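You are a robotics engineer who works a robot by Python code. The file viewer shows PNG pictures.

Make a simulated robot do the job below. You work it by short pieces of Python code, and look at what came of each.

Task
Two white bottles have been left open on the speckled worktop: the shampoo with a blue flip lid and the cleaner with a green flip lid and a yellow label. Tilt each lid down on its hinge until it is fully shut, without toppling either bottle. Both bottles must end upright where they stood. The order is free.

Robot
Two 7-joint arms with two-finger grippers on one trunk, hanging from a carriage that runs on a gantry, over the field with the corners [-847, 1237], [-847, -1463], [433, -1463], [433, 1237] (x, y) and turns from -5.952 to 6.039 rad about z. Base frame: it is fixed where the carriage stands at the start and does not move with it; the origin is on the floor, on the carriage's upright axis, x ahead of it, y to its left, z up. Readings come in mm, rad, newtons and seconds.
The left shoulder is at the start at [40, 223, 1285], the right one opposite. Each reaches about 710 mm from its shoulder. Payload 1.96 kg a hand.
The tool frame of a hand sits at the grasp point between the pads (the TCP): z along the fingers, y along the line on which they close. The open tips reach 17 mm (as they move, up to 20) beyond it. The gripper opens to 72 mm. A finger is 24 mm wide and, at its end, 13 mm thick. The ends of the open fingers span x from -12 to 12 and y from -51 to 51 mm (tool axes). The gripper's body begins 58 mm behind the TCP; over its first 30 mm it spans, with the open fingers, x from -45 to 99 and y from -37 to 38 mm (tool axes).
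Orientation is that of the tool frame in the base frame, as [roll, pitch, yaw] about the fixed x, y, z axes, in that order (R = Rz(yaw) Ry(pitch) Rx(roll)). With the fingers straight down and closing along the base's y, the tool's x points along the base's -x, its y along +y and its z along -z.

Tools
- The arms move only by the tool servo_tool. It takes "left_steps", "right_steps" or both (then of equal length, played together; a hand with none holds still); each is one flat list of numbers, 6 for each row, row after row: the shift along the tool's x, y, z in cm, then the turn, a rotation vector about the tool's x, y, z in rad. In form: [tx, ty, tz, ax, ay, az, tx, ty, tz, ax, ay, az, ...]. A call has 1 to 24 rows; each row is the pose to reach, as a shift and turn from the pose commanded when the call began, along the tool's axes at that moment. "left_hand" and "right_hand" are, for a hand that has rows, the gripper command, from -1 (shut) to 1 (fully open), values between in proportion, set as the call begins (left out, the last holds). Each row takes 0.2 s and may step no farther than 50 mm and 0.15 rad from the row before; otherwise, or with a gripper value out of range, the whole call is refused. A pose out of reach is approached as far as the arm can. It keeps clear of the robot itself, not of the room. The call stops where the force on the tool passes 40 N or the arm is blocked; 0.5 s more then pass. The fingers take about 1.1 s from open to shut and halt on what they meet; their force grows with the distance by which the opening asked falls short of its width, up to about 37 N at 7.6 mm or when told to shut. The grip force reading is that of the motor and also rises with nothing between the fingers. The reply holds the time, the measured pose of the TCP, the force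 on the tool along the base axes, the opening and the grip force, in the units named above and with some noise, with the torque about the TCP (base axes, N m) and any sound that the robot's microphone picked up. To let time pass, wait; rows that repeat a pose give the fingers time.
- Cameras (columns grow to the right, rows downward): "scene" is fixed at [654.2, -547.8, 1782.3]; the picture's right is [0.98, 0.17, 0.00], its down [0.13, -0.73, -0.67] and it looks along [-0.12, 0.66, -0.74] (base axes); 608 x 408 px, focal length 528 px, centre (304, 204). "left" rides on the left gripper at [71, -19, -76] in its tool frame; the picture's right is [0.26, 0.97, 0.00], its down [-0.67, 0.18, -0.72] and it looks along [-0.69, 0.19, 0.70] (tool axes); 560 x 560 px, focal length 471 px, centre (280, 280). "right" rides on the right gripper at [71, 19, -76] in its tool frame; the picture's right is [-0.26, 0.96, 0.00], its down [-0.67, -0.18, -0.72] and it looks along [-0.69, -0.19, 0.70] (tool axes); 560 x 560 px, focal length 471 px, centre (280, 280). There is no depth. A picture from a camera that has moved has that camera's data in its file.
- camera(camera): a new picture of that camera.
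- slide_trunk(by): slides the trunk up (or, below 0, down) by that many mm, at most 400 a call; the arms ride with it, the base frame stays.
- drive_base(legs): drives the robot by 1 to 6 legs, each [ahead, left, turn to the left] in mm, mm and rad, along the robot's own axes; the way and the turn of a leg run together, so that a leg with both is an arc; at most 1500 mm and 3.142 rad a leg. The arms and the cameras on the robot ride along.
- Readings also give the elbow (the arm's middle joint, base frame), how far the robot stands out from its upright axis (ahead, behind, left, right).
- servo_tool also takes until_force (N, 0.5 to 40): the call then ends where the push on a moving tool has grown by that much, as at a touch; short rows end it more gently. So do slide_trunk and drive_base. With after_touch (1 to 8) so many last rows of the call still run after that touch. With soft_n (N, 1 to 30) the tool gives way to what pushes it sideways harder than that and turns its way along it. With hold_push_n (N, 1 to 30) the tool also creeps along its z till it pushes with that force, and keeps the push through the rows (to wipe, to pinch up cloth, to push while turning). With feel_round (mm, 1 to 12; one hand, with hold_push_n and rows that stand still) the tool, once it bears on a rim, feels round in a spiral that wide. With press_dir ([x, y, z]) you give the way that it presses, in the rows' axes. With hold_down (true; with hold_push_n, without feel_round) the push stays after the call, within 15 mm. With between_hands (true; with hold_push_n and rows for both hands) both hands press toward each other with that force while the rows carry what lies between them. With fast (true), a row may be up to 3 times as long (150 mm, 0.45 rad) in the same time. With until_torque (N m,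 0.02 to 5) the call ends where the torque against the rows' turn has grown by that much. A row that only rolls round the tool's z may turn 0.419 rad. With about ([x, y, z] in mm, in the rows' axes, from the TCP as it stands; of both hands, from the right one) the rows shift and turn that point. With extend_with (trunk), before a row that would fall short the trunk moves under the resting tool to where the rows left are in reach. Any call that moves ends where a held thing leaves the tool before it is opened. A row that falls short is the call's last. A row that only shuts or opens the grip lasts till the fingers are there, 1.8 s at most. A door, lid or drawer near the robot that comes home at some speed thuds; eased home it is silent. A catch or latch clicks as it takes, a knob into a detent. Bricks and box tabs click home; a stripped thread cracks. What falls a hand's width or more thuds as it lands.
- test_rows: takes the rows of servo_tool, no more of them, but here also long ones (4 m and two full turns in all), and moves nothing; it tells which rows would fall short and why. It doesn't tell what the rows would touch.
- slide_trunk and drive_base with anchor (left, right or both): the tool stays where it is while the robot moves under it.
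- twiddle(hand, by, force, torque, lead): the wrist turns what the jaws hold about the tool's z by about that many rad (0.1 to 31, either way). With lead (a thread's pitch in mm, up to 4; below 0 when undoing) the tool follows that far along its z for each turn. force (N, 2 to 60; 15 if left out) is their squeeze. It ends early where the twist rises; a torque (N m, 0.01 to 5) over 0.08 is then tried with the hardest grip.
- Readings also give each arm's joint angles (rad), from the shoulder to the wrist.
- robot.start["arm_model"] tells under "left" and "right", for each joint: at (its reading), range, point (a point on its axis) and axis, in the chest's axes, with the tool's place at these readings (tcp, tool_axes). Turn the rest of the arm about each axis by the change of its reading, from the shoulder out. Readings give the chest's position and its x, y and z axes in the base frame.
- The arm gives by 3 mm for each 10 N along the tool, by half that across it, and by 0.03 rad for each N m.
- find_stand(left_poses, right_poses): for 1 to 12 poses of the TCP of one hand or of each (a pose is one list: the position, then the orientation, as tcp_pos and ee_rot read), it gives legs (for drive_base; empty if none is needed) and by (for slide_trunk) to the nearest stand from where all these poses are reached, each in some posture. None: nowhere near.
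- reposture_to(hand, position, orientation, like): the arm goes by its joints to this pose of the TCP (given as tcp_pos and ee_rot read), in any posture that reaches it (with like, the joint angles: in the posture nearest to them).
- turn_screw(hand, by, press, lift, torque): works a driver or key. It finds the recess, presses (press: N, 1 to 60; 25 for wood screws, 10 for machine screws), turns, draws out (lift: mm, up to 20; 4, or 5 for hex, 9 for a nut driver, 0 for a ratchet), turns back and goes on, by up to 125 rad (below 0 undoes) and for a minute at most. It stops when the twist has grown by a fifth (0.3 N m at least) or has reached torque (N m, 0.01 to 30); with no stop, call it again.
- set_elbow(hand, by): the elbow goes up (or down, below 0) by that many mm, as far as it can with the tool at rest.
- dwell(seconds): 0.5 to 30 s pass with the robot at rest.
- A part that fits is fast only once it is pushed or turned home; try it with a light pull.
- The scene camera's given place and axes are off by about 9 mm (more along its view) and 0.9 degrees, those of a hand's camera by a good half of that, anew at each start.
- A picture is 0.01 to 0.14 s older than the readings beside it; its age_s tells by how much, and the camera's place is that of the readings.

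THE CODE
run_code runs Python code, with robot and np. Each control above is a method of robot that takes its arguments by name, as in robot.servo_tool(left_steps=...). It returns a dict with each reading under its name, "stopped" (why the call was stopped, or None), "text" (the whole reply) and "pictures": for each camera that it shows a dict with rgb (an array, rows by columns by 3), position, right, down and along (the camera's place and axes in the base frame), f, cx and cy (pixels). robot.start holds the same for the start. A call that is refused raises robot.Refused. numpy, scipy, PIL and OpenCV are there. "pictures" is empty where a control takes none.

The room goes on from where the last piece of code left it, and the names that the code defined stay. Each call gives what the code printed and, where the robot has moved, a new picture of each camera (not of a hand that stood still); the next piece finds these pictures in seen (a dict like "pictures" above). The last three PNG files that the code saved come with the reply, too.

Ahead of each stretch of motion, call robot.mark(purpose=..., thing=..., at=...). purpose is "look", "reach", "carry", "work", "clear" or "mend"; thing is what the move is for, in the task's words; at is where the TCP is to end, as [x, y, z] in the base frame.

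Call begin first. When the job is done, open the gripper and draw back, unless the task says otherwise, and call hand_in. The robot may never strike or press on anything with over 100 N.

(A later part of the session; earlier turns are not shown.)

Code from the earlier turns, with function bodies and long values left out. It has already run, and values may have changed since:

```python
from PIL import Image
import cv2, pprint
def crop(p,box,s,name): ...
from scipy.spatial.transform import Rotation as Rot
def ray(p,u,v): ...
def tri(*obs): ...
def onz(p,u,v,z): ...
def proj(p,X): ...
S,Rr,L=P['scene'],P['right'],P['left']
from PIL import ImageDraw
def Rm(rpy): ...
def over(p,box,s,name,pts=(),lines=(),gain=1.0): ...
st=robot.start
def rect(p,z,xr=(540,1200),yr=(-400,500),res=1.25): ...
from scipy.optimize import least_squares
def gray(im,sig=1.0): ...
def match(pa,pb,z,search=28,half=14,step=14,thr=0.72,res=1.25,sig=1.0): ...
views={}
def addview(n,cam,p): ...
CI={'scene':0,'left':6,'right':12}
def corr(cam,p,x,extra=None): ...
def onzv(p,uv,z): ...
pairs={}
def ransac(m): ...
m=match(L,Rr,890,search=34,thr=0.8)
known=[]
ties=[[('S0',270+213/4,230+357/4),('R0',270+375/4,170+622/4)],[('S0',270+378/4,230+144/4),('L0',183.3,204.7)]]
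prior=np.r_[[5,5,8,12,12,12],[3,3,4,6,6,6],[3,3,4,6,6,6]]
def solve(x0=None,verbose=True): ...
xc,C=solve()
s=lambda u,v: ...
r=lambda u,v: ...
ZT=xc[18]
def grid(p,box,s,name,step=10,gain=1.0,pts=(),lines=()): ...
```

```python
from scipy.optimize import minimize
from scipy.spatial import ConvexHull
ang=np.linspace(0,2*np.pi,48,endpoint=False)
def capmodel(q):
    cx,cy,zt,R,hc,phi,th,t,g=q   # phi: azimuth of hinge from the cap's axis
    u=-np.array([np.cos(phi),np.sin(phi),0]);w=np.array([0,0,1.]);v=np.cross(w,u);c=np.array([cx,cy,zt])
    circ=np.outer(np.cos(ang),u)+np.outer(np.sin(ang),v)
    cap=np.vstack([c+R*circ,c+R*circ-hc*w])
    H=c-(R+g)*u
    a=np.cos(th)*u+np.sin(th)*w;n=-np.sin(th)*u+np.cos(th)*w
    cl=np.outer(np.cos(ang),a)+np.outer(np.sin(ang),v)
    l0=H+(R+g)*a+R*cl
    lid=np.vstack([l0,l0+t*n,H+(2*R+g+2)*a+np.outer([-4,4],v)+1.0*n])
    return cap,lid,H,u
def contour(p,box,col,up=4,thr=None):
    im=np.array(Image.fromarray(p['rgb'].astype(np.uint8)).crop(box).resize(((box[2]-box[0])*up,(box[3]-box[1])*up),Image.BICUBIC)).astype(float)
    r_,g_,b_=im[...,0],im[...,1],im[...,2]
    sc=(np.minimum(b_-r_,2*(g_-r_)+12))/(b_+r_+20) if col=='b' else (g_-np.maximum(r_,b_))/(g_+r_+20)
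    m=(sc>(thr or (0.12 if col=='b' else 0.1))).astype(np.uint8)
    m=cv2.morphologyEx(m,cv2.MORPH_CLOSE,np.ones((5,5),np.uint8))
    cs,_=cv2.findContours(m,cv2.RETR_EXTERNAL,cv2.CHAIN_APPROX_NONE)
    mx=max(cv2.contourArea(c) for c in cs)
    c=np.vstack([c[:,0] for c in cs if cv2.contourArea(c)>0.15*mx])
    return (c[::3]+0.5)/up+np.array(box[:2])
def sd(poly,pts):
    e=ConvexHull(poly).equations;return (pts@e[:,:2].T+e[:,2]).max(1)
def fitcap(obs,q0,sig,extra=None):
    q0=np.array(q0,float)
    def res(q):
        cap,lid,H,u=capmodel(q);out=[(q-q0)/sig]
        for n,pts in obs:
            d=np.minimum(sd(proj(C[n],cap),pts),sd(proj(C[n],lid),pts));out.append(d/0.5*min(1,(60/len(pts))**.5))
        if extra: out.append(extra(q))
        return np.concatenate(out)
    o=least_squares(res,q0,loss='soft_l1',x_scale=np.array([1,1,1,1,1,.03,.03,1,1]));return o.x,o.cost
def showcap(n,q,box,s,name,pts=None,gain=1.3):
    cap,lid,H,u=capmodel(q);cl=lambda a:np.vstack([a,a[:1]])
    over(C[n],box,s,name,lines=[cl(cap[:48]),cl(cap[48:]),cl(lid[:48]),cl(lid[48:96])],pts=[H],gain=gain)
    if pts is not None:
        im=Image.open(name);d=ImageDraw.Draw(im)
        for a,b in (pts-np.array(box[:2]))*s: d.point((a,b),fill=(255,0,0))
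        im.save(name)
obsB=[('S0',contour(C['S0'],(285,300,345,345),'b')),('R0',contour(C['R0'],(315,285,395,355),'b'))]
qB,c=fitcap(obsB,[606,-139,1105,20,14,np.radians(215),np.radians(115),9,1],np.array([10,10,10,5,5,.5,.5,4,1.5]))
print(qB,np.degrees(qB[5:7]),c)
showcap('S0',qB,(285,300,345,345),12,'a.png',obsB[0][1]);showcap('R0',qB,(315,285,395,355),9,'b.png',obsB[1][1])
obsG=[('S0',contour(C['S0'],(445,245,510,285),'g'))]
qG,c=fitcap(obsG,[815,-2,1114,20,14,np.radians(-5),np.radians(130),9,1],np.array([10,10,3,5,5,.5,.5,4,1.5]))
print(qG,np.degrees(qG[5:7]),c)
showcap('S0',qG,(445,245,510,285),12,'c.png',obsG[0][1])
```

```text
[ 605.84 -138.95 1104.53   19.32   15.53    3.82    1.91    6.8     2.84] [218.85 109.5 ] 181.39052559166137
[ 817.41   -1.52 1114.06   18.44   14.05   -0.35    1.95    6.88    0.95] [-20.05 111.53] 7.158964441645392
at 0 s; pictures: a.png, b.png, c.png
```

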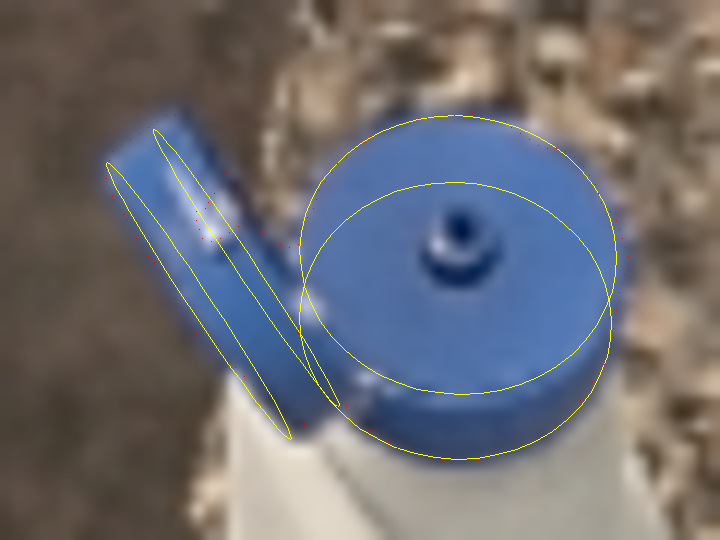

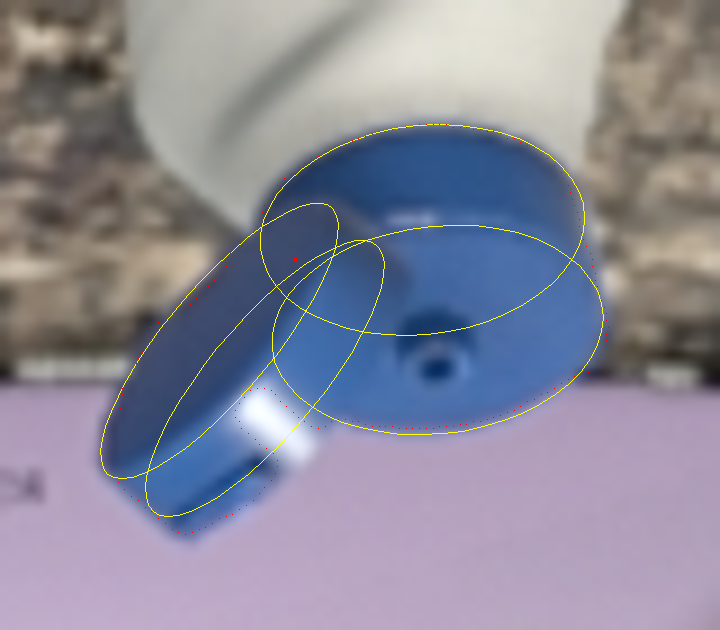

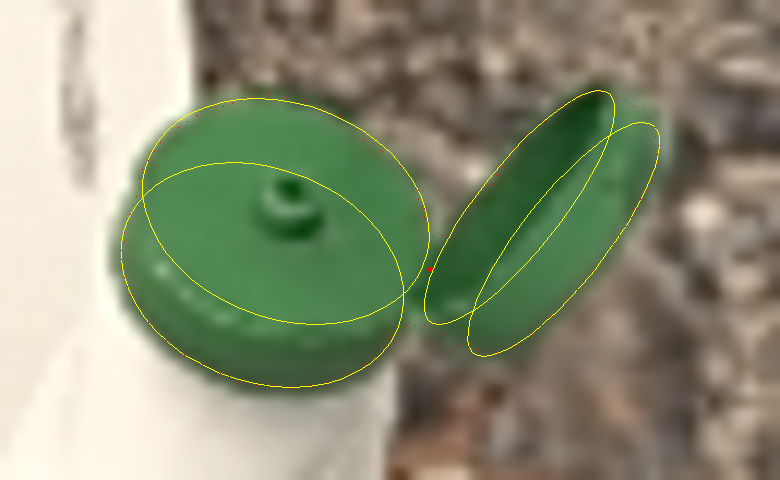

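```python
def body(c,phi,a,b,z,n=2.6):
    u=np.array([np.cos(phi),np.sin(phi),0]);v=np.array([-np.sin(phi),np.cos(phi),0]);t=np.linspace(0,2*np.pi,61)
    f=lambda x:np.sign(x)*np.abs(x)**(2/n)
    return np.array([c[0],c[1],z])+np.outer(a*f(np.cos(t)),u)+np.outer(b*f(np.sin(t)),v)
lb=[body(qB,qB[5],21,37,z) for z in (ZT,1000,1055)];lg=[body(qG,qG[5],21,37,z) for z in (ZT,1000,1055)]
over(C['S0'],(280,240,520,408),5,'a.png',lines=lb+lg)
over(C['R0'],(300,170,520,430),4,'b.png',lines=lb+lg)
AM=robot.start['arm_model']
def fk(h,q):
    m=AM[h];R=np.eye(3);t=np.zeros(3);pts=[]
    for i in range(7):
        p=np.array(m['point'][i]);pts.append(R@p+t)
        Ri=Rot.from_rotvec(np.array(m['axis'][i])*(q[i]-m['at'][i])).as_matrix()
        t=t+R@(p-Ri@p);R=R@Ri
    return R@np.array(m['tcp'])+t,R@np.array(m['tool_axes']).T,np.array(pts)
def ik(h,p,R,q0,chest):
    rg=np.array(AM[h]['range']);q0=np.clip(q0,rg[:,0]+.051,rg[:,1]-.051)
    def res(q):
        a,b,_=fk(h,q);return np.r_[a+chest-p,Rot.from_matrix(b@R.T).as_rotvec()*200,(q-q0)*.5]
    o=least_squares(res,q0,bounds=(rg[:,0]+.05,rg[:,1]-.05));return o.x,np.linalg.norm(o.fun[:6])
def Rhold(az,pitch,camup):
    z=np.array([np.cos(az)*np.cos(pitch),np.sin(az)*np.cos(pitch),-np.sin(pitch)])
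    y=np.array([-np.sin(az),np.cos(az),0])*(-1 if camup else 1)
    return np.c_[np.cross(y,z),y,z]
rpy=lambda R:Rot.from_matrix(R).as_euler('xyz')
azB=qB[5]+np.pi/2;azG=qG[5]-np.pi/2
for camup in (0,1):
  for pitch in (0,20,35):
    lp=[list(np.r_[qB[:2],1025,rpy(Rhold(azB,np.radians(pitch),camup))]),list(np.r_[qG[:2],1035,rpy(Rhold(azG,np.radians(pitch),camup))])]
    rp=[list(np.r_[qB[:2],1130,rpy(Rhold(qB[5]-np.pi,np.pi/2,0))]),list(np.r_[qG[:2]+[50,-20],1160,rpy(Rhold(qG[5],np.pi/2,0))])]
    o=robot.find_stand(left_poses=lp,right_poses=rp);print(camup,pitch,o if o is None else o.get('text',o))
```

```text
solution.py:74: UserWarning: Gimbal lock detected. Setting third angle to zero since it is not possible to uniquely determine all angles.
0 0 legs: [[375.0, 75.0, 0.0]]
by: -100.0
0 20 legs: [[375.0, 75.0, 0.0]]
by: -100.0
0 35 legs: [[375.0, 75.0, 0.0]]
by: -100.0
1 0 legs: [[375.0, 75.0, 0.0]]
by: -100.0
1 20 legs: [[375.0, 75.0, 0.0]]
by: -100.0
1 35 legs: None
by: None
at 0 s; pictures: scene, a.png, b.png
```

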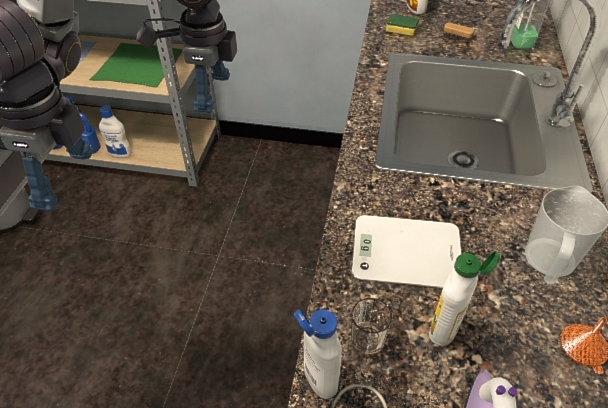

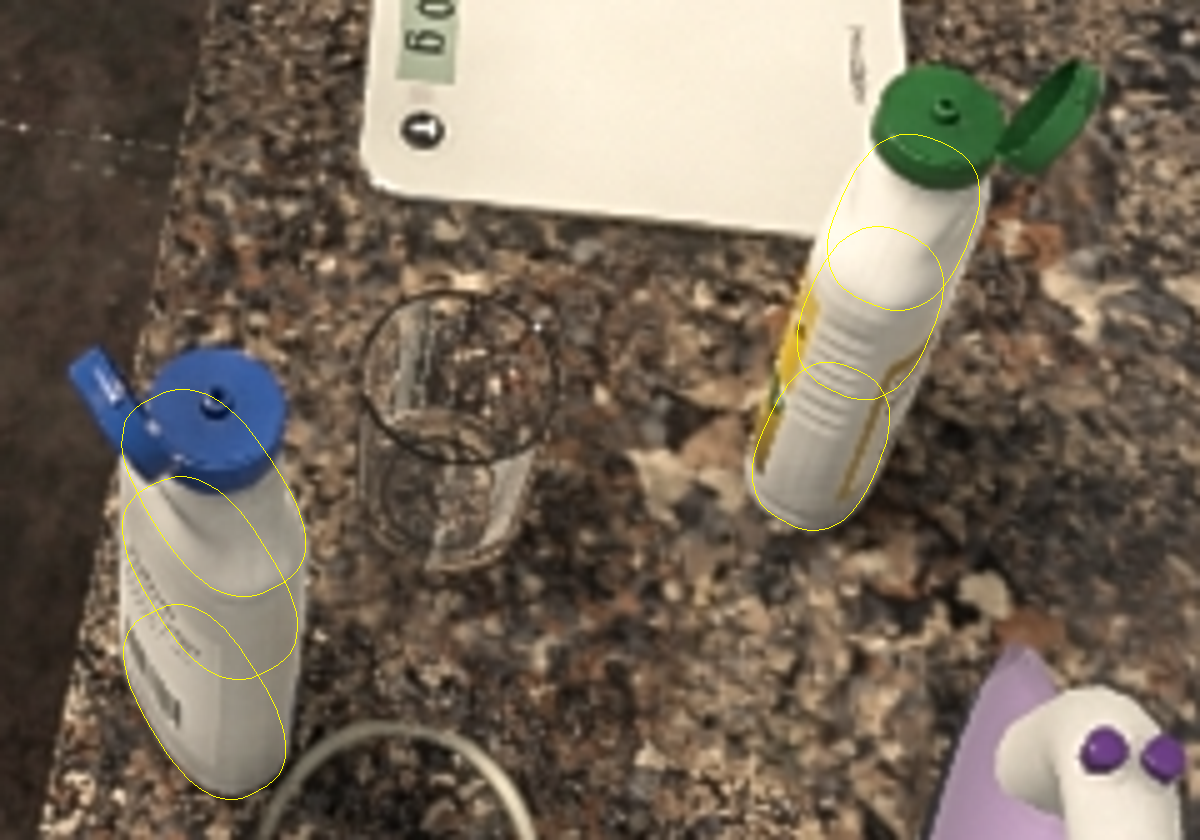

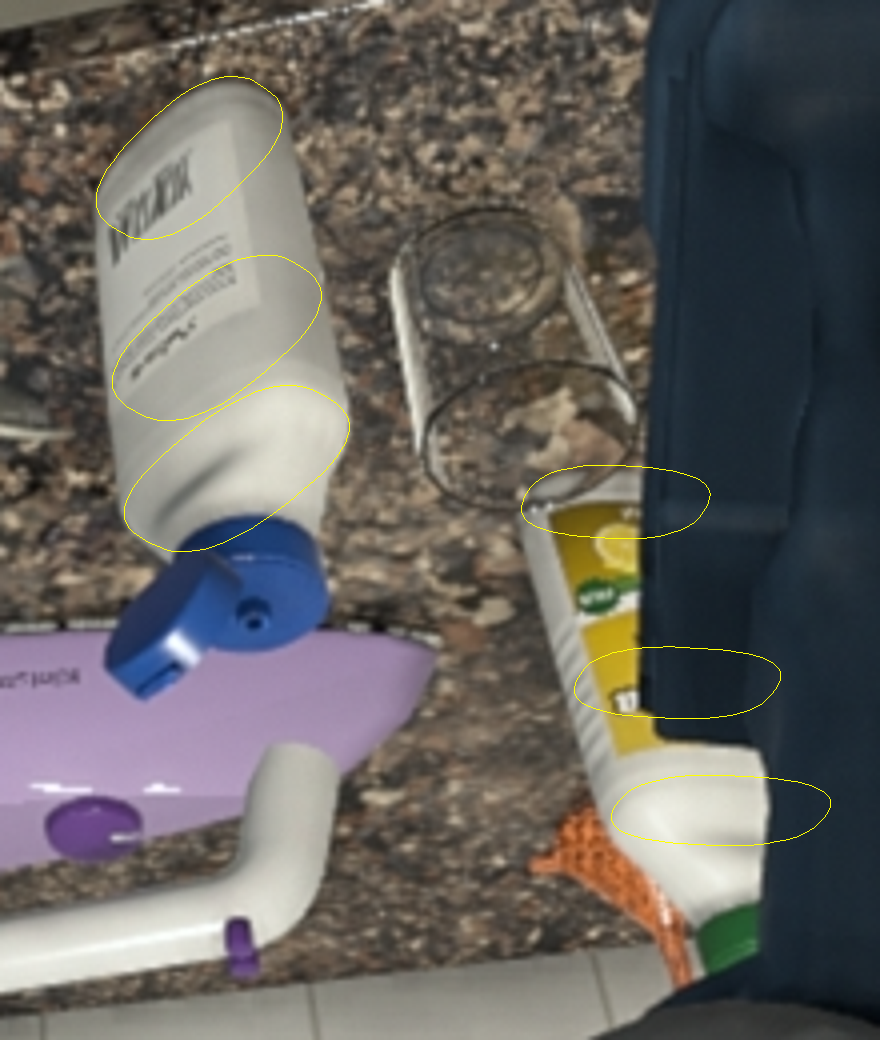

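```python
import warnings;warnings.filterwarnings('ignore')
from scipy.spatial.transform import Slerp
Rz=lambda a:Rot.from_euler('z',a).as_matrix()
def Rdown(yaw): return Rz(yaw)@np.diag([-1.,1,-1])
def ikw(h,p,R,q0,stand):
    x,y,hd,zc=stand;Q=Rz(hd)
    rg=np.array(AM[h]['range']);q0=np.clip(q0,rg[:,0]+.021,rg[:,1]-.021);pl=Q.T@(np.array(p)-[x,y,zc]);Rl=Q.T@R
    def res(q):
        a,b,_=fk(h,q);mg=np.minimum(q-rg[:,0],rg[:,1]-q)
        return np.r_[a-pl,Rot.from_matrix(b@Rl.T).as_rotvec()*200,(q-q0)*1.0,np.maximum(0,.35-mg)*2]
    o=least_squares(res,q0,bounds=(rg[:,0]+.02,rg[:,1]-.02),max_nfev=30)
    pts=fk(h,o.x)[2]@Q.T+[x,y,zc]
    return o.x,np.linalg.norm(o.fun[:6]),pts
def simpath(h,q,A,B,stand,n=10):
    sl=Slerp([0,1],Rot.from_matrix([A[1],B[1]]));e=0
    for t in np.linspace(0,1,n+1)[1:]:
        q,er,pts=ikw(h,A[0]*(1-t)+B[0]*t,sl(t).as_matrix(),q,stand);e=max(e,er)
    return q,e,pts
def moved(A,s0,s1):
    Q=Rz(s1[2]-s0[2]);return (Q@(A[0]-[s0[0],s0[1],s0[3]])+[s1[0],s1[1],s1[3]],Q@A[1])
s0=(1,0,0,1285)
L0=(np.array(st['left_tcp_pos']),Rm(st['left_ee_rot']));R0_=(np.array(st['right_tcp_pos']),Rm(st['right_ee_rot']))
pit=np.radians(20)
HB=(np.r_[qB[:2],1028],Rhold(azB,pit,0));HG=(np.r_[qG[:2],1035],Rhold(azG,pit,0))
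back=lambda A,d:(A[0]-d*np.r_[A[1][:2,2]/np.linalg.norm(A[1][:2,2]),0],A[1])
PB=(np.r_[qB[:2]+50*np.array([np.cos(qB[5]),np.sin(qB[5])]),1150],Rdown(qB[5]-np.pi));PB2=(np.r_[qB[:2],1130],PB[1])
PG=(np.r_[qG[:2]+55*np.array([np.cos(qG[5]),np.sin(qG[5])]),1165],Rdown(qG[5]));PG2=(np.r_[qG[:2],1140],PG[1])
for s1,s2 in (((200,-100,0,1285),(425,60,-.25,1285)),((220,-60,0,1200),(425,60,-.25,1200)),((260,0,0,1285),(425,0,0,1285))):
    print(s1,s2)
    q=np.array(st['left_joint angles']);A=moved(L0,s0,s1)
    for n,B in (('preB',back(HB,110)),('HB',HB),('back',back(HB,110))):
        q,e,pts=simpath('left',q,A,B,s1);A=B;print(' L',n,q,round(e,1),pts[3],pts[5])
    A=moved(A,s1,s2)
    for n,B in (('preG',back(HG,100)),('HG',HG)):
        q,e,pts=simpath('left',q,A,B,s2);A=B;print(' L',n,q,round(e,1),pts[3],pts[5])
    q=np.array(st['right_joint angles']);A=moved(R0_,s0,s1)
    for n,B in (('PB',PB),('PB2',PB2)):
        q,e,pts=simpath('right',q,A,B,s1);A=B;print(' R',n,q,round(e,1),pts[3],pts[5])
    A=moved(A,s1,s2)
    for n,B in (('PG',PG),('PG2',PG2)):
        q,e,pts=simpath('right',q,A,B,s2);A=B;print(' R',n,q,round(e,1),pts[3],pts[5])
```

```text
(200, -100, 0, 1285) (425, 60, -0.25, 1285)
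 L preB [ 1.42  0.76  0.66  2.22 -0.75  0.46 -2.13] 0.0 [ 434.99  289.73 1232.52] [ 434.91   73.35 1087.2 ]
 L HB [ 1.44  0.43  0.87  1.88 -0.48  0.55 -1.75] 0.0 [ 481.44  211.33 1234.76] [ 503.9   -12.32 1087.2 ]
 L back [ 1.42  0.76  0.66  2.22 -0.75  0.46 -2.13] 0.0 [ 435.17  289.56 1232.67] [ 434.9    73.35 1087.19]
 L preG [ 1.63  0.74  0.62  1.43 -0.52 -0.92 -1.79] 0.0 [ 756.97  374.76 1274.05] [ 907.46  245.11 1094.2 ]
 L HG [ 1.61  0.55  0.69  1.54 -0.47 -0.65 -1.77] 0.0 [ 773.71  325.78 1273.45] [ 873.18  151.18 1094.2 ]
 R PB [ 2.36  0.15  0.95  1.8   0.92 -0.65 -0.63] 0.0 [ 435.59 -339.44 1458.65] [ 566.91 -170.26 1323.  ]
 R PB2 [ 2.25 -0.02  0.88  1.52  0.9  -0.71 -0.7 ] 0.0 [ 453.62 -295.34 1434.36] [ 605.85 -138.9  1303.  ]
 R PG [ 2.25 -0.38  0.62  1.02  0.62 -1.11  0.2 ] 2.0 [ 628.23 -106.2  1415.15] [ 867.4   -22.22 1337.94]
 R PG2 [ 2.21 -0.26  0.97  1.28  0.98 -0.81  0.12] 0.3 [ 630.69 -131.05 1419.88] [ 817.44   -1.44 1313.  ]
(220, -60, 0, 1200) (425, 60, -0.25, 1200)
 L preB [ 0.31  0.68  2.37  2.48  0.47  0.78 -2.16] 8.9 [ 344.62  312.35 1002.21] [ 434.92   73.35 1087.22]
 L HB [ 0.61  0.35  2.17  2.06  0.41  0.8  -2.2 ] 0.0 [ 418.23  229.88 1002.19] [ 503.89  -12.33 1087.19]
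 L back [ 0.43  0.76  2.22  2.48  0.34  0.77 -2.14] 0.0 [ 360.08  326.2  1021.31] [ 434.91   73.34 1087.19]
 L preG [ 1.14  0.93  2.01  1.55  0.99 -0.81 -2.45] 0.0 [ 726.58  413.06 1137.83] [ 907.45  245.12 1094.19]
 L HG [ 1.08  0.74  2.05  1.67  0.87 -0.54 -2.26] 0.0 [ 742.56  370.54 1112.37] [ 873.17  151.18 1094.19]
 R PB [ 2.59  0.29  0.98  1.85  1.07 -0.86 -0.77] 0.0 [ 407.09 -336.25 1410.2 ] [ 566.92 -170.26 1323.  ]
 R PB2 [ 2.47  0.13  0.93  1.63  1.03 -0.86 -0.8 ] 0.0 [ 434.81 -293.95 1394.94] [ 605.86 -138.9  1303.  ]
 R PG [ 2.41 -0.38  0.38  0.95 -0.1  -1.38  0.73] 2.6 [ 607.32 -106.36 1360.32] [ 868.02  -23.2  1338.18]
 R PG2 [ 2.55 -0.32  0.69  1.3   0.41 -1.16  0.46] 1.7 [ 581.06 -108.73 1389.  ] [ 817.41   -1.42 1313.  ]
(260, 0, 0, 1285) (425, 0, 0, 1285)
 L preB [ 1.29  0.19  0.58  2.19 -1.26  0.88 -2.38] 0.1 [ 542.76  255.85 1192.04] [ 434.92   73.35 1087.2 ]
 L HB [ 1.33  0.09  0.95  1.82 -0.47  0.85 -1.76] 0.0 [ 550.2   224.2  1207.07] [ 503.9   -12.32 1087.2 ]
 L back [ 1.21  0.28  0.69  2.2  -1.15  0.84 -2.43] 0.0 [ 531.72  277.23 1175.43] [ 434.9    73.34 1087.19]
 L preG [ 1.45  0.47  0.75  1.   -0.71 -1.22 -1.56] 0.0 [ 701.82  323.75 1236.23] [ 907.45  245.11 1094.21]
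 L HG [ 1.56  0.3   0.63  1.24 -0.67 -0.88 -1.59] 0.0 [ 718.32  285.   1260.13] [ 873.18  151.17 1094.2 ]
 R PB [ 2.47  0.58  0.94  2.24  1.06 -0.53 -0.69] 0.0 [ 455.91 -347.01 1455.08] [ 566.91 -170.26 1323.  ]
 R PB2 [ 2.33  0.42  0.94  2.03  1.03 -0.5  -0.72] 0.0 [ 490.21 -308.47 1443.59] [ 605.86 -138.9  1303.  ]
 R PG [ 2.18 -0.18  0.89  1.1   1.13 -0.88  0.05] 0.0 [ 681.76 -154.99 1415.84] [ 869.1   -20.31 1338.  ]
 R PG2 [ 2.17 -0.08  1.08  1.42  1.12 -0.67  0.28] 0.0 [ 685.15 -176.62 1419.53] [ 817.43   -1.43 1313.  ]
at 0 s; pictures: none, as the robot has not moved
```

```python
def show(o):
    print('stopped:',o['stopped'])
    print('\n'.join(l for l in o['text'].split('\n') if not l.startswith(('chest','trunk travel'))))
robot.mark(purpose='reach',thing='shampoo bottle',at=[578,38,1300])
o=robot.drive_base(legs=[[200,-100,0]]);show(o);last=o
```

```text
stopped: None
time: 1.9
left_tcp_pos: [575.7, 39.3, 1300.8]
left_ee_rot: [-3.141, 0.001, -3.139]
left_force: [-0.5, 0.2, 0.2]
left_wrist_torque: [0.0, 0.0, -0.03]
left_grip_width: 72.0
left_grasp_force: 0.0
left_joint angles: [2.857, 0.082, 0.513, 1.648, 0.635, -1.216, -0.126]
left_elbow: [333.7, 130.9, 1528.0]
right_tcp_pos: [478.7, -236.2, 1351.1]
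right_ee_rot: [3.14, -0.001, -3.14]
right_force: [-0.3, 0.2, -0.3]
right_wrist_torque: [-0.01, 0.02, -0.01]
right_grip_width: 71.7
right_grasp_force: 0.0
right_joint angles: [2.96, 0.311, 0.986, 1.794, 1.381, -1.243, -0.386]
right_elbow: [298.4, -382.4, 1533.8]
robot x, y, heading: [196.9, -100.1, 0.005]
stands out: [423.0, 94.0, 290.0, 345.0]
at 2 s; pictures: scene, right, left
```

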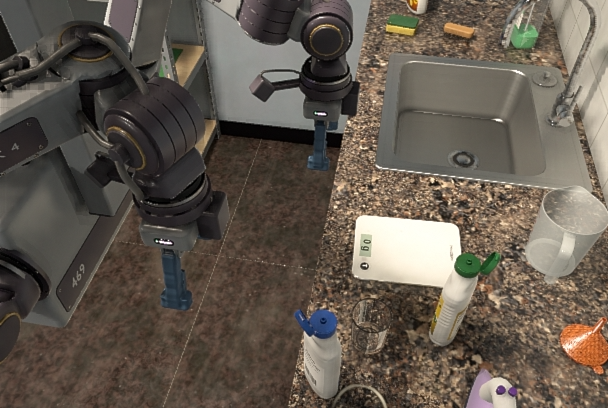

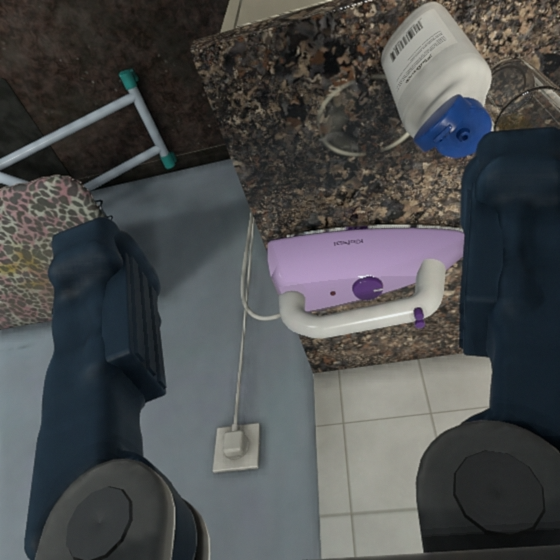

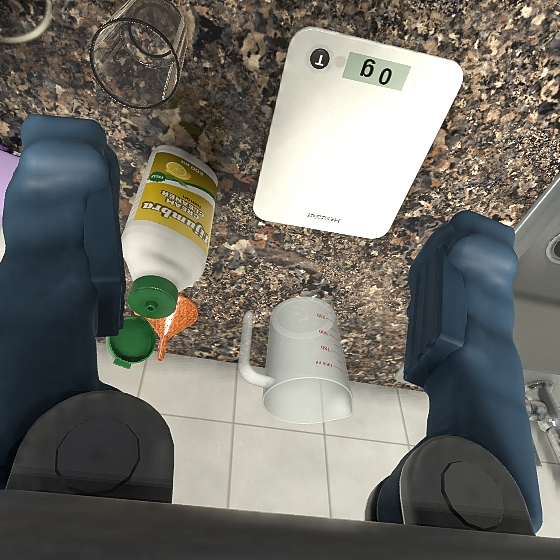

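```python
def pushviews(tag,src=None,cams=('left','right')):
    global C,xc
    src=src or seen;new=[]
    for cam in cams:
        if cam in src:
            n=cam[0].upper()+tag;addview(n,cam,src[cam]);C[n]=corr(cam,views[n][1],xc);new.append(n)
    for n in new:
        for m_ in [k for k in views if k!=n and (k,n) not in pairs and (n,k) not in pairs]:
            m=match(C[m_],C[n],xc[18],search=9,thr=0.8,step=16)
            m=ransac(m)
            if len(m)>=10: pairs[(m_,n)]=m[:,:4]
    xc,C=solve(xc)
pushviews('1')
S1=corr('scene',seen['scene'],xc)
pts=[]
for h in ('left','right'):
    p0=np.array(last[h+'_tcp_pos']);R0=Rm(last[h+'_ee_rot'])
    pts.append(p0+np.array([[x,y,17] for x in(-12,12) for y in(-51,-36,36,51)]+[[0,0,0]])@R0.T)
over(S1,(140,90,360,320),5,'a.png',pts,gain=1.5)
grid(C['L1'],(95,265,195,375),9,'b.png',gain=1.3)
grid(C['R1'],(405,85,500,170),9,'c.png',gain=1.4)
```

```text
scene [-1.12 -6.11  0.24 19.08 -3.56  2.3 ] +- [2.11 1.56 2.99 1.07 2.03 2.01]
left [1.22 1.1  3.77 2.19 7.19 4.69] +- [1.9  1.78 1.55 1.23 2.28 2.1 ]
right [ -2.49  -1.29   5.1    1.2   -8.37 -10.44] +- [1.76 2.09 1.59 1.61 2.64 2.46]
z 908.5898000330415 2.3350030026579325 cost 58.244612488031045
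S0 L0 335 0.14; S0 R0 53 0.15; L0 R0 5 0.13; S0 L1 167 0.1; L0 L1 214 0.08; R0 R1 103 0.09;
at 2 s; pictures: a.png, b.png, c.png
```

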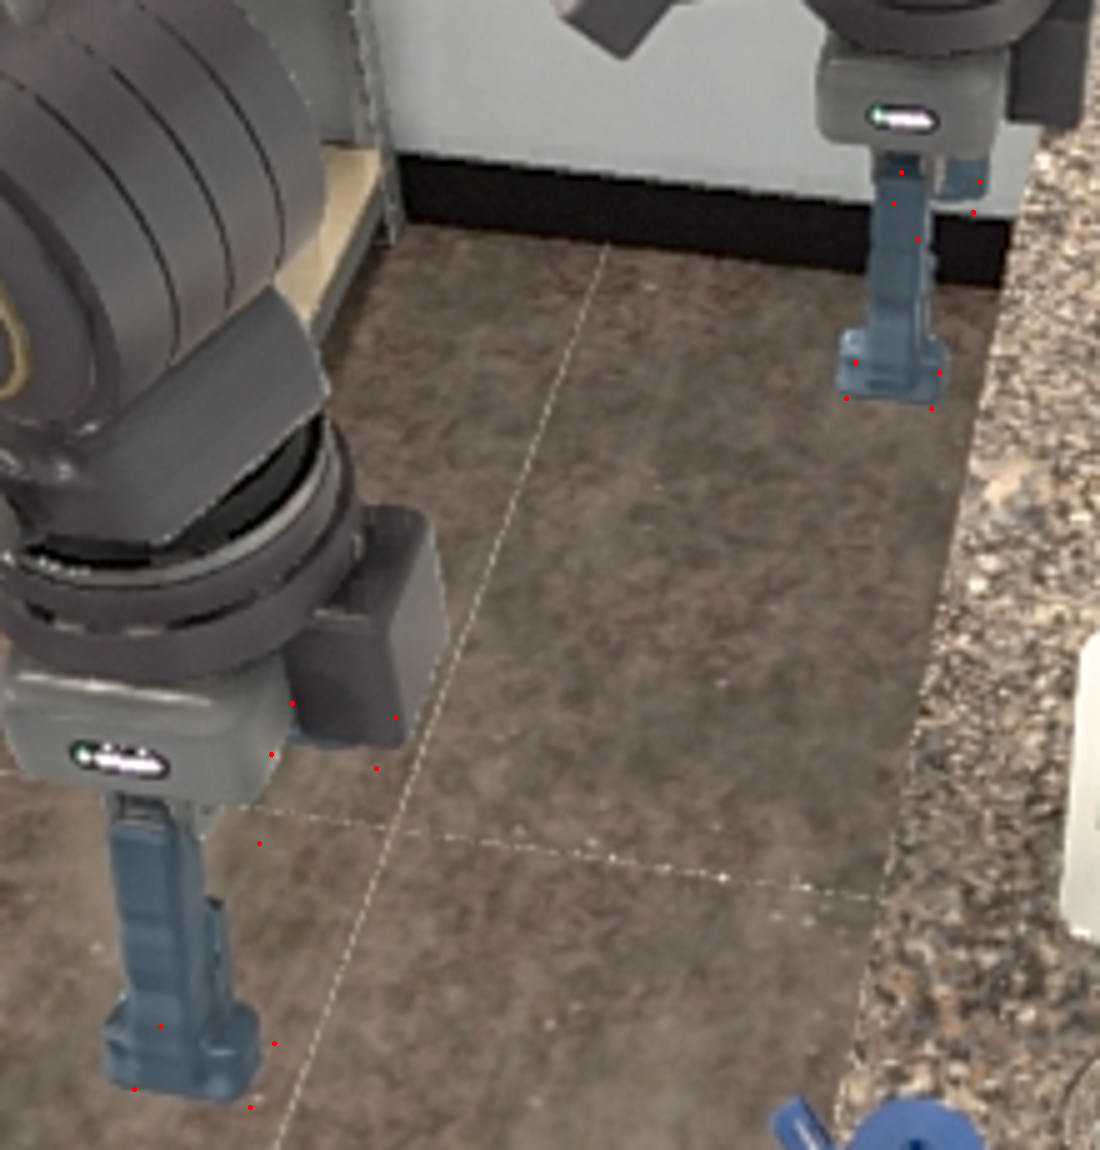

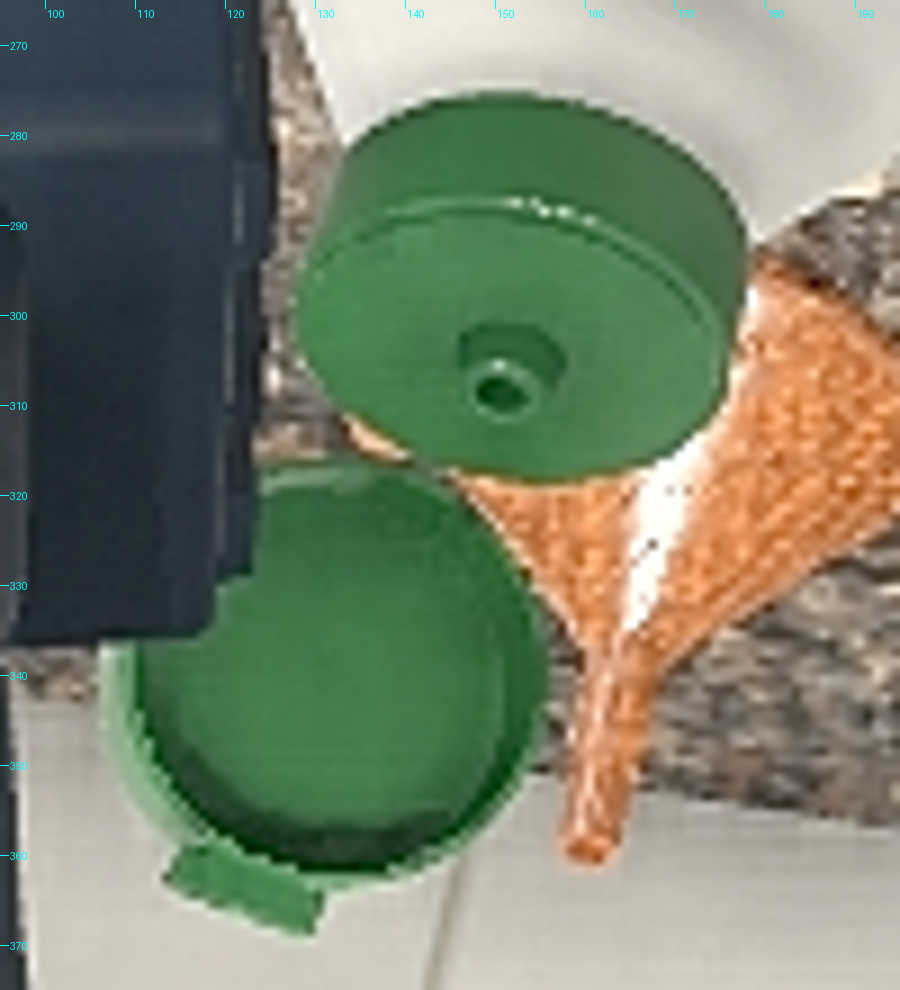

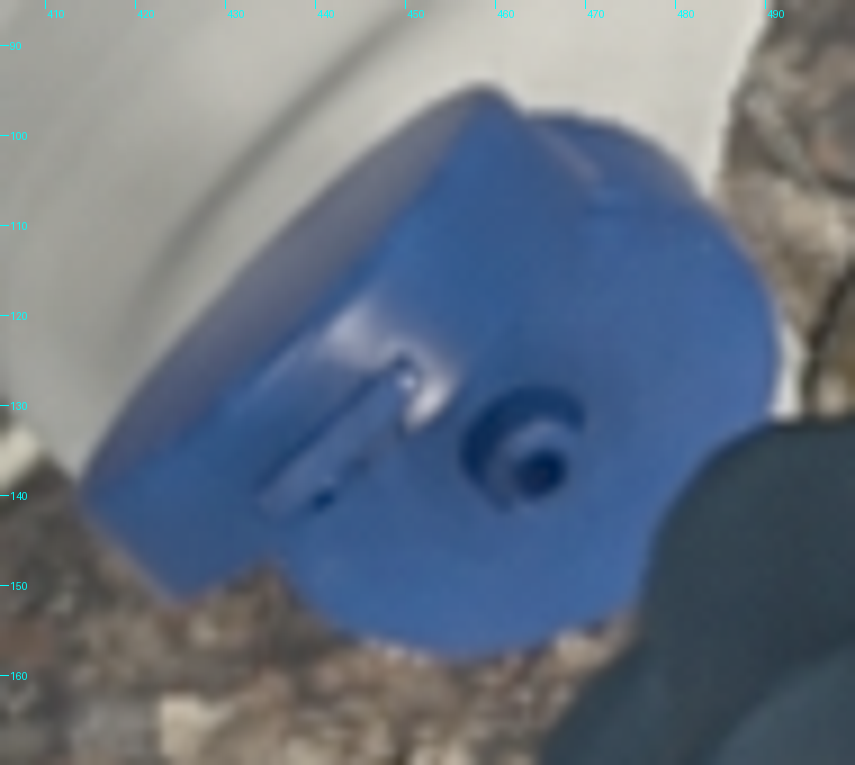

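```python
for h,uv in (('left',(140+891/5,90+397/5)),('right',(140+167/5,90+1093/5))):
    p0=np.array(last[h+'_tcp_pos']);R0=Rm(last[h+'_ee_rot'])
    known.append(('S0',p0+R0@np.array([0,-49,15]),np.array(uv),1.0))
ties[0]=[('S0',323.3,319.0),('R0',363.5,325.5),('R1',464.6,137.3)]
ties.append([('S0',469.0,261.0),('L1',150.3,308.2)])
xc,C=solve(xc)
for n,X,uv,sg in known: print(proj(C[n],X)[0]-uv)
for t in ties: print(tri(*[(C[n],u,v) for n,u,v in t]))
c1=contour(C['R1'],(405,85,500,170),'b',thr=0.1);c1=c1[~((c1[:,0]>463)&(c1[:,1]>129))&~((c1[:,0]<456)&(c1[:,1]<138))]
obsB=[('S0',contour(C['S0'],(285,300,345,345),'b',thr=0.04)),('R0',contour(C['R0'],(315,285,395,355),'b',thr=0.09)),('R1',np.vstack([c1,np.array([[420,130.7],[430,117],[440,106.5],[450,98.3],[415,138]]).repeat(8,0)]))]
qB,c=fitcap(obsB,[606,-139,1105,20,14,np.radians(219),np.radians(110),9,1],np.array([10,10,10,5,5,.5,.5,4,1.5]))
print(qB,np.degrees(qB[5:7]),c)
c1=contour(C['L1'],(95,265,195,375),'g',thr=0.07);c1=c1[~((c1[:,0]<125)&(c1[:,1]<338))&(c1[:,1]<358)]
obsG=[('S0',contour(C['S0'],(445,245,510,285),'g',thr=0.07)),('L1',c1)]
qG,c=fitcap(obsG,[817,-2,1114,20,14,np.radians(-20),np.radians(112),9,1],np.array([10,10,10,5,5,.5,.5,4,1.5]))
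print(qG,np.degrees(qG[5:7]),c)
showcap('R1',qB,(405,85,500,170),8,'a.png',obsB[2][1]);showcap('L1',qG,(95,265,195,375),8,'b.png',obsG[1][1])
ZT=xc[18]
over(C['L1'],(90,120,250,380),4,'c.png',lines=[body(qG,qG[5],22,38,z) for z in (ZT,1000,1055)])
```

```text
scene [ 1.72 -7.21  2.49 19.28 -5.9   0.01] +- [1.68 1.01 2.48 1.03 1.91 1.87]
left [2.32 1.61 4.52 2.37 9.44 2.54] +- [1.75 1.57 1.37 1.21 2.17 1.99]
right [ -0.93  -0.66   5.94   1.38  -6.12 -12.62] +- [1.5  1.96 1.35 1.56 2.41 2.36]
z 908.95828408592 2.2079825744637565 cost 64.1386652886206
S0 L0 335 0.14; S0 R0 53 0.15; L0 R0 5 0.14; S0 L1 167 0.1; L0 L1 214 0.08; R0 R1 103 0.09; 
[-1.25  1.45]
[-0.97 -0.03]
[-0.85 -0.  ]
[ 3.04 -0.46]
(array([ 607.66, -136.46, 1108.93]), [0.2, 0.2, 0.2])
(array([657.95, 105.99, 928.32]), [0.2, 0.2])
(array([ 818.09,    0.68, 1118.73]), [0.0, 0.0])
[ 607.72 -136.5  1104.35   20.03   15.54    3.85    1.9     8.61   -0.26] [220.7  108.97] 250.63877595346355
[ 818.1     1.02 1113.5    19.3    13.35   -0.36    1.86    8.68    1.26] [-20.49 106.72] 44.76942825164042
at 2 s; pictures: a.png, b.png, c.png
```

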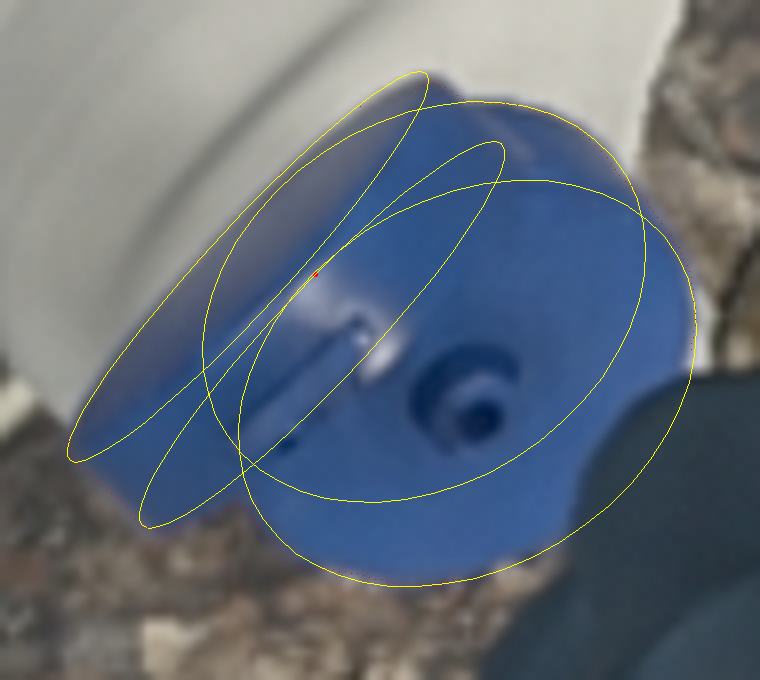

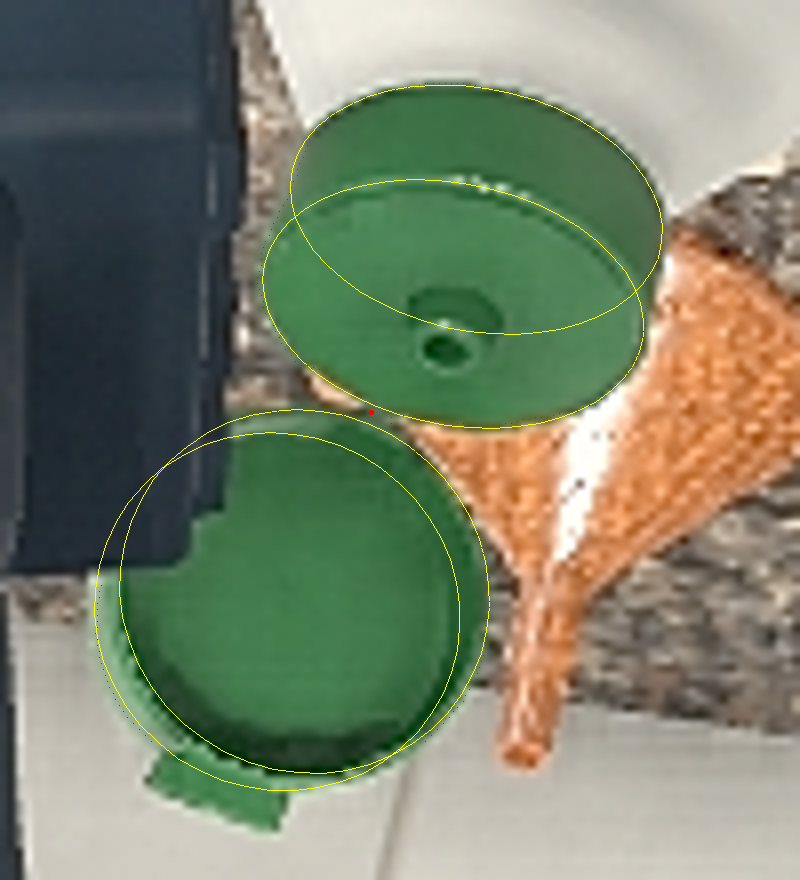

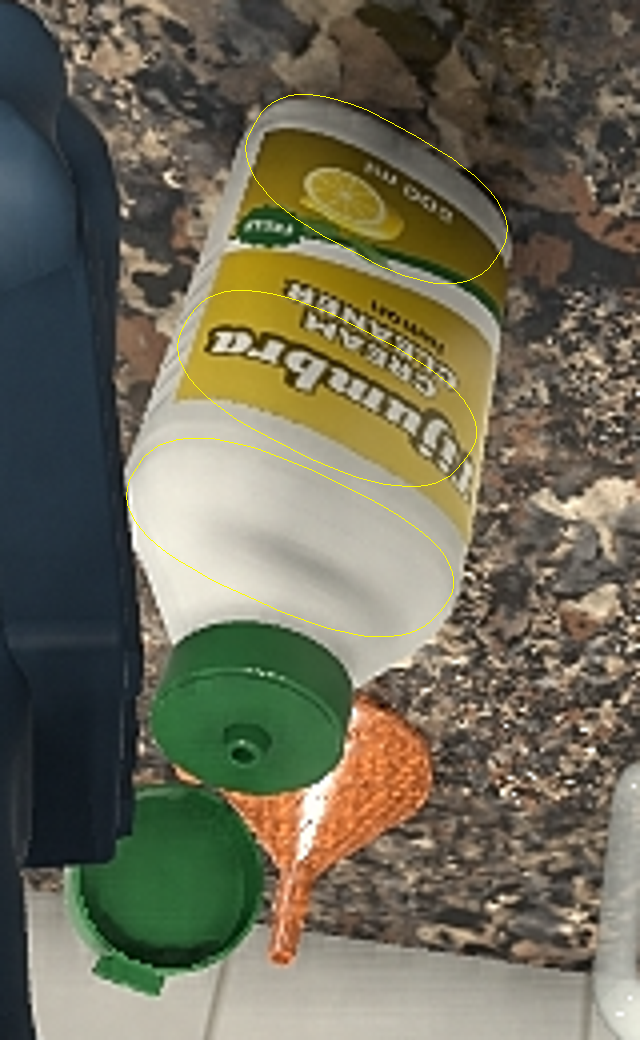

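```python
def pose(o,h): return (np.array(o[h+'_tcp_pos'],float),Rm(o[h+'_ee_rot']))
def rows(A,poses):
    out=[]
    for p,R in poses: out+=list(A[1].T@(p-A[0])/10)+list(Rot.from_matrix(A[1].T@R).as_rotvec())
    return [float(round(v,4)) for v in out]
def ease(n,k=0.6):
    t=np.linspace(0,1,n+1)[1:];return (1-k)*t+k*(3*t**2-2*t**3)
def line(A,B,n,via=None,k=0.6):
    sl=Slerp([0,1],Rot.from_matrix([A[1],B[1]]));m=(A[0]+B[0])/2 if via is None else np.array(via,float)
    return [((1-t)**2*A[0]+2*t*(1-t)*m+t*t*B[0],sl(min(t,1)).as_matrix()) for t in ease(n,k)]
def chk(A,ps):
    ps=[A]+ps
    return max(np.linalg.norm(a[0]-b[0]) for a,b in zip(ps,ps[1:])).round(1),round(max(Rot.from_matrix(a[1].T@b[1]).magnitude() for a,b in zip(ps,ps[1:])),3)
def geom(q):
    u=-np.array([np.cos(q[5]),np.sin(q[5]),0]);c=np.array(q[:3]);return c,u,c-(q[3]+0.5)*u
phiB=np.radians(220);qB[5]=phiB
cB,uB,hB=geom(qB)
HB=(np.r_[qB[:2],1026],Rhold(phiB+np.pi/2,pit,0))
RB=Rdown(phiB-np.pi)
LA,RA=pose(last,'left'),pose(last,'right')
Lp=line(LA,back(HB,100),14,via=[535,-10,1130]);Rp=line(RA,(cB-72*uB+[0,0,100],RB),14)
print(chk(LA,Lp),chk(RA,Rp),Lp[-1][0],Rp[-1][0])
t=robot.test_rows(left_steps=rows(LA,Lp+[back(HB,50),HB]),right_steps=rows(RA,Rp+[(cB-66*uB+[0,0,45],RB),(cB+[0,0,25],RB)]));print(t['text'])
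```

```text
(np.float64(28.1), 0.136) (np.float64(16.0), 0.064) [ 543.44  -59.9  1026.  ] [ 552.56 -182.78 1204.35]
every row is in reach
at 2 s; pictures: scene
```

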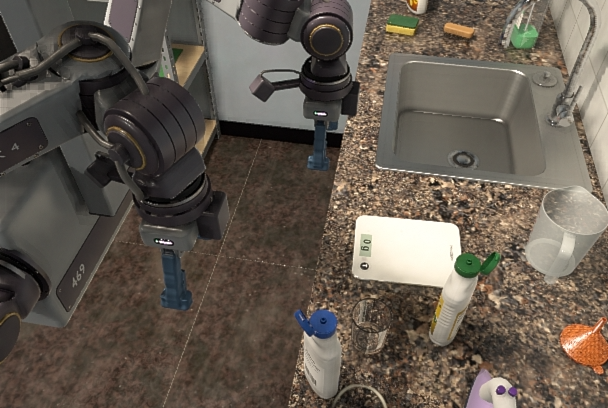

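```python
robot.mark(purpose='reach',thing='shampoo bottle',at=[float(v) for v in Lp[-1][0]])
o=robot.servo_tool(left_steps=rows(LA,Lp),right_steps=rows(RA,Rp),left_hand=1,right_hand=-1);show(o);last=o
cmdL,cmdR=Lp[-1],Rp[-1]
```

```text
stopped: None
time: 5.3
left_tcp_pos: [542.8, -61.8, 1025.8]
left_ee_rot: [3.134, 1.221, 2.265]
left_force: [0.2, -0.3, 0.7]
left_wrist_torque: [-0.06, -0.03, 0.0]
left_grip_width: 72.0
left_grasp_force: 0.0
left_joint angles: [1.499, 0.616, 0.538, 2.18, -0.873, 0.529, -2.056]
left_elbow: [456.0, 261.2, 1246.6]
right_tcp_pos: [552.8, -183.5, 1205.8]
right_ee_rot: [-3.139, -0.001, -2.45]
right_force: [0.7, -0.2, -0.3]
right_wrist_torque: [-0.02, -0.01, -0.01]
right_grip_width: 0.0
right_grasp_force: 35.1
right_joint angles: [2.531, 0.199, 0.951, 1.834, 0.953, -0.806, -0.67]
right_elbow: [402.3, -353.5, 1488.1]
left joints allow a turn about the tool's z of: [1.047, -5.236]
right joints allow a turn about the tool's z of: [3.84, -2.618]
robot x, y, heading: [197.3, -100.4, 0.005]
stands out: [399.0, 94.0, 433.0, 313.0]
at 5 s; pictures: scene, right, left
```

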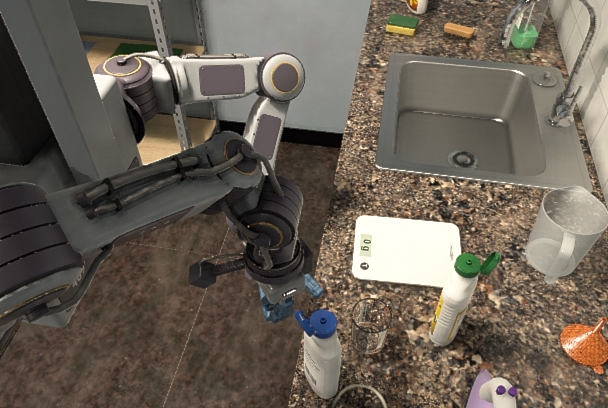

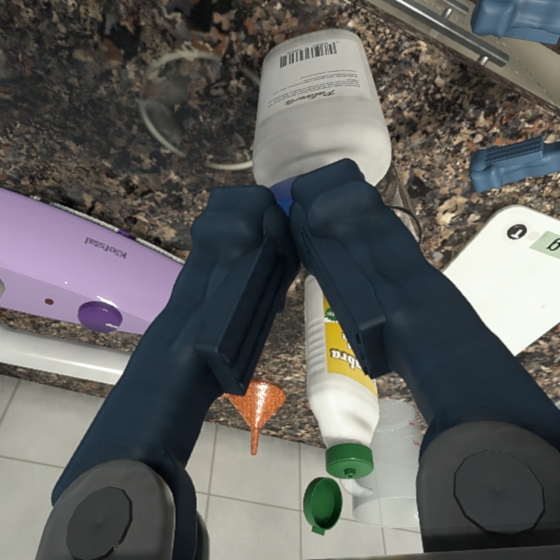

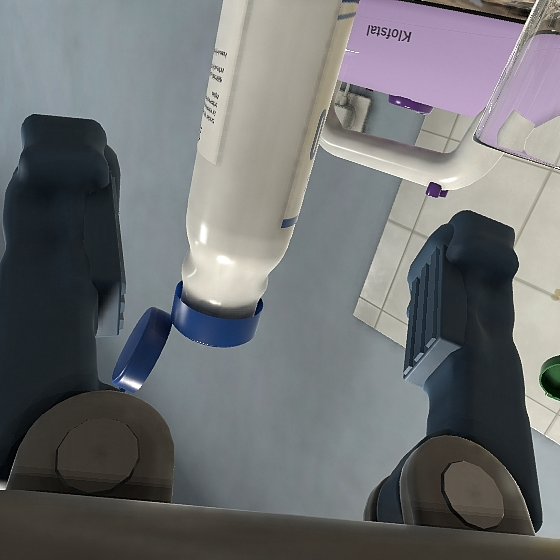

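```python
for cam in ('left','right'):
    n=cam[0].upper()+'2';addview(n,cam,seen[cam]);C[n]=corr(cam,views[n][1],xc)
S2=seen['scene']
showcap('L2',qB,(100,260,290,410),6,'a.png',gain=1.5)
grid(C['R2'],(290,430,390,545),8,'b.png',gain=1.3)
over(C['L2'],(90,0,420,400),3,'c.png',lines=[body(qB,phiB,21.5,38,z) for z in (1000,1026,1055)],gain=1.2)
```

```text
at 5 s; pictures: a.png, b.png, c.png
```

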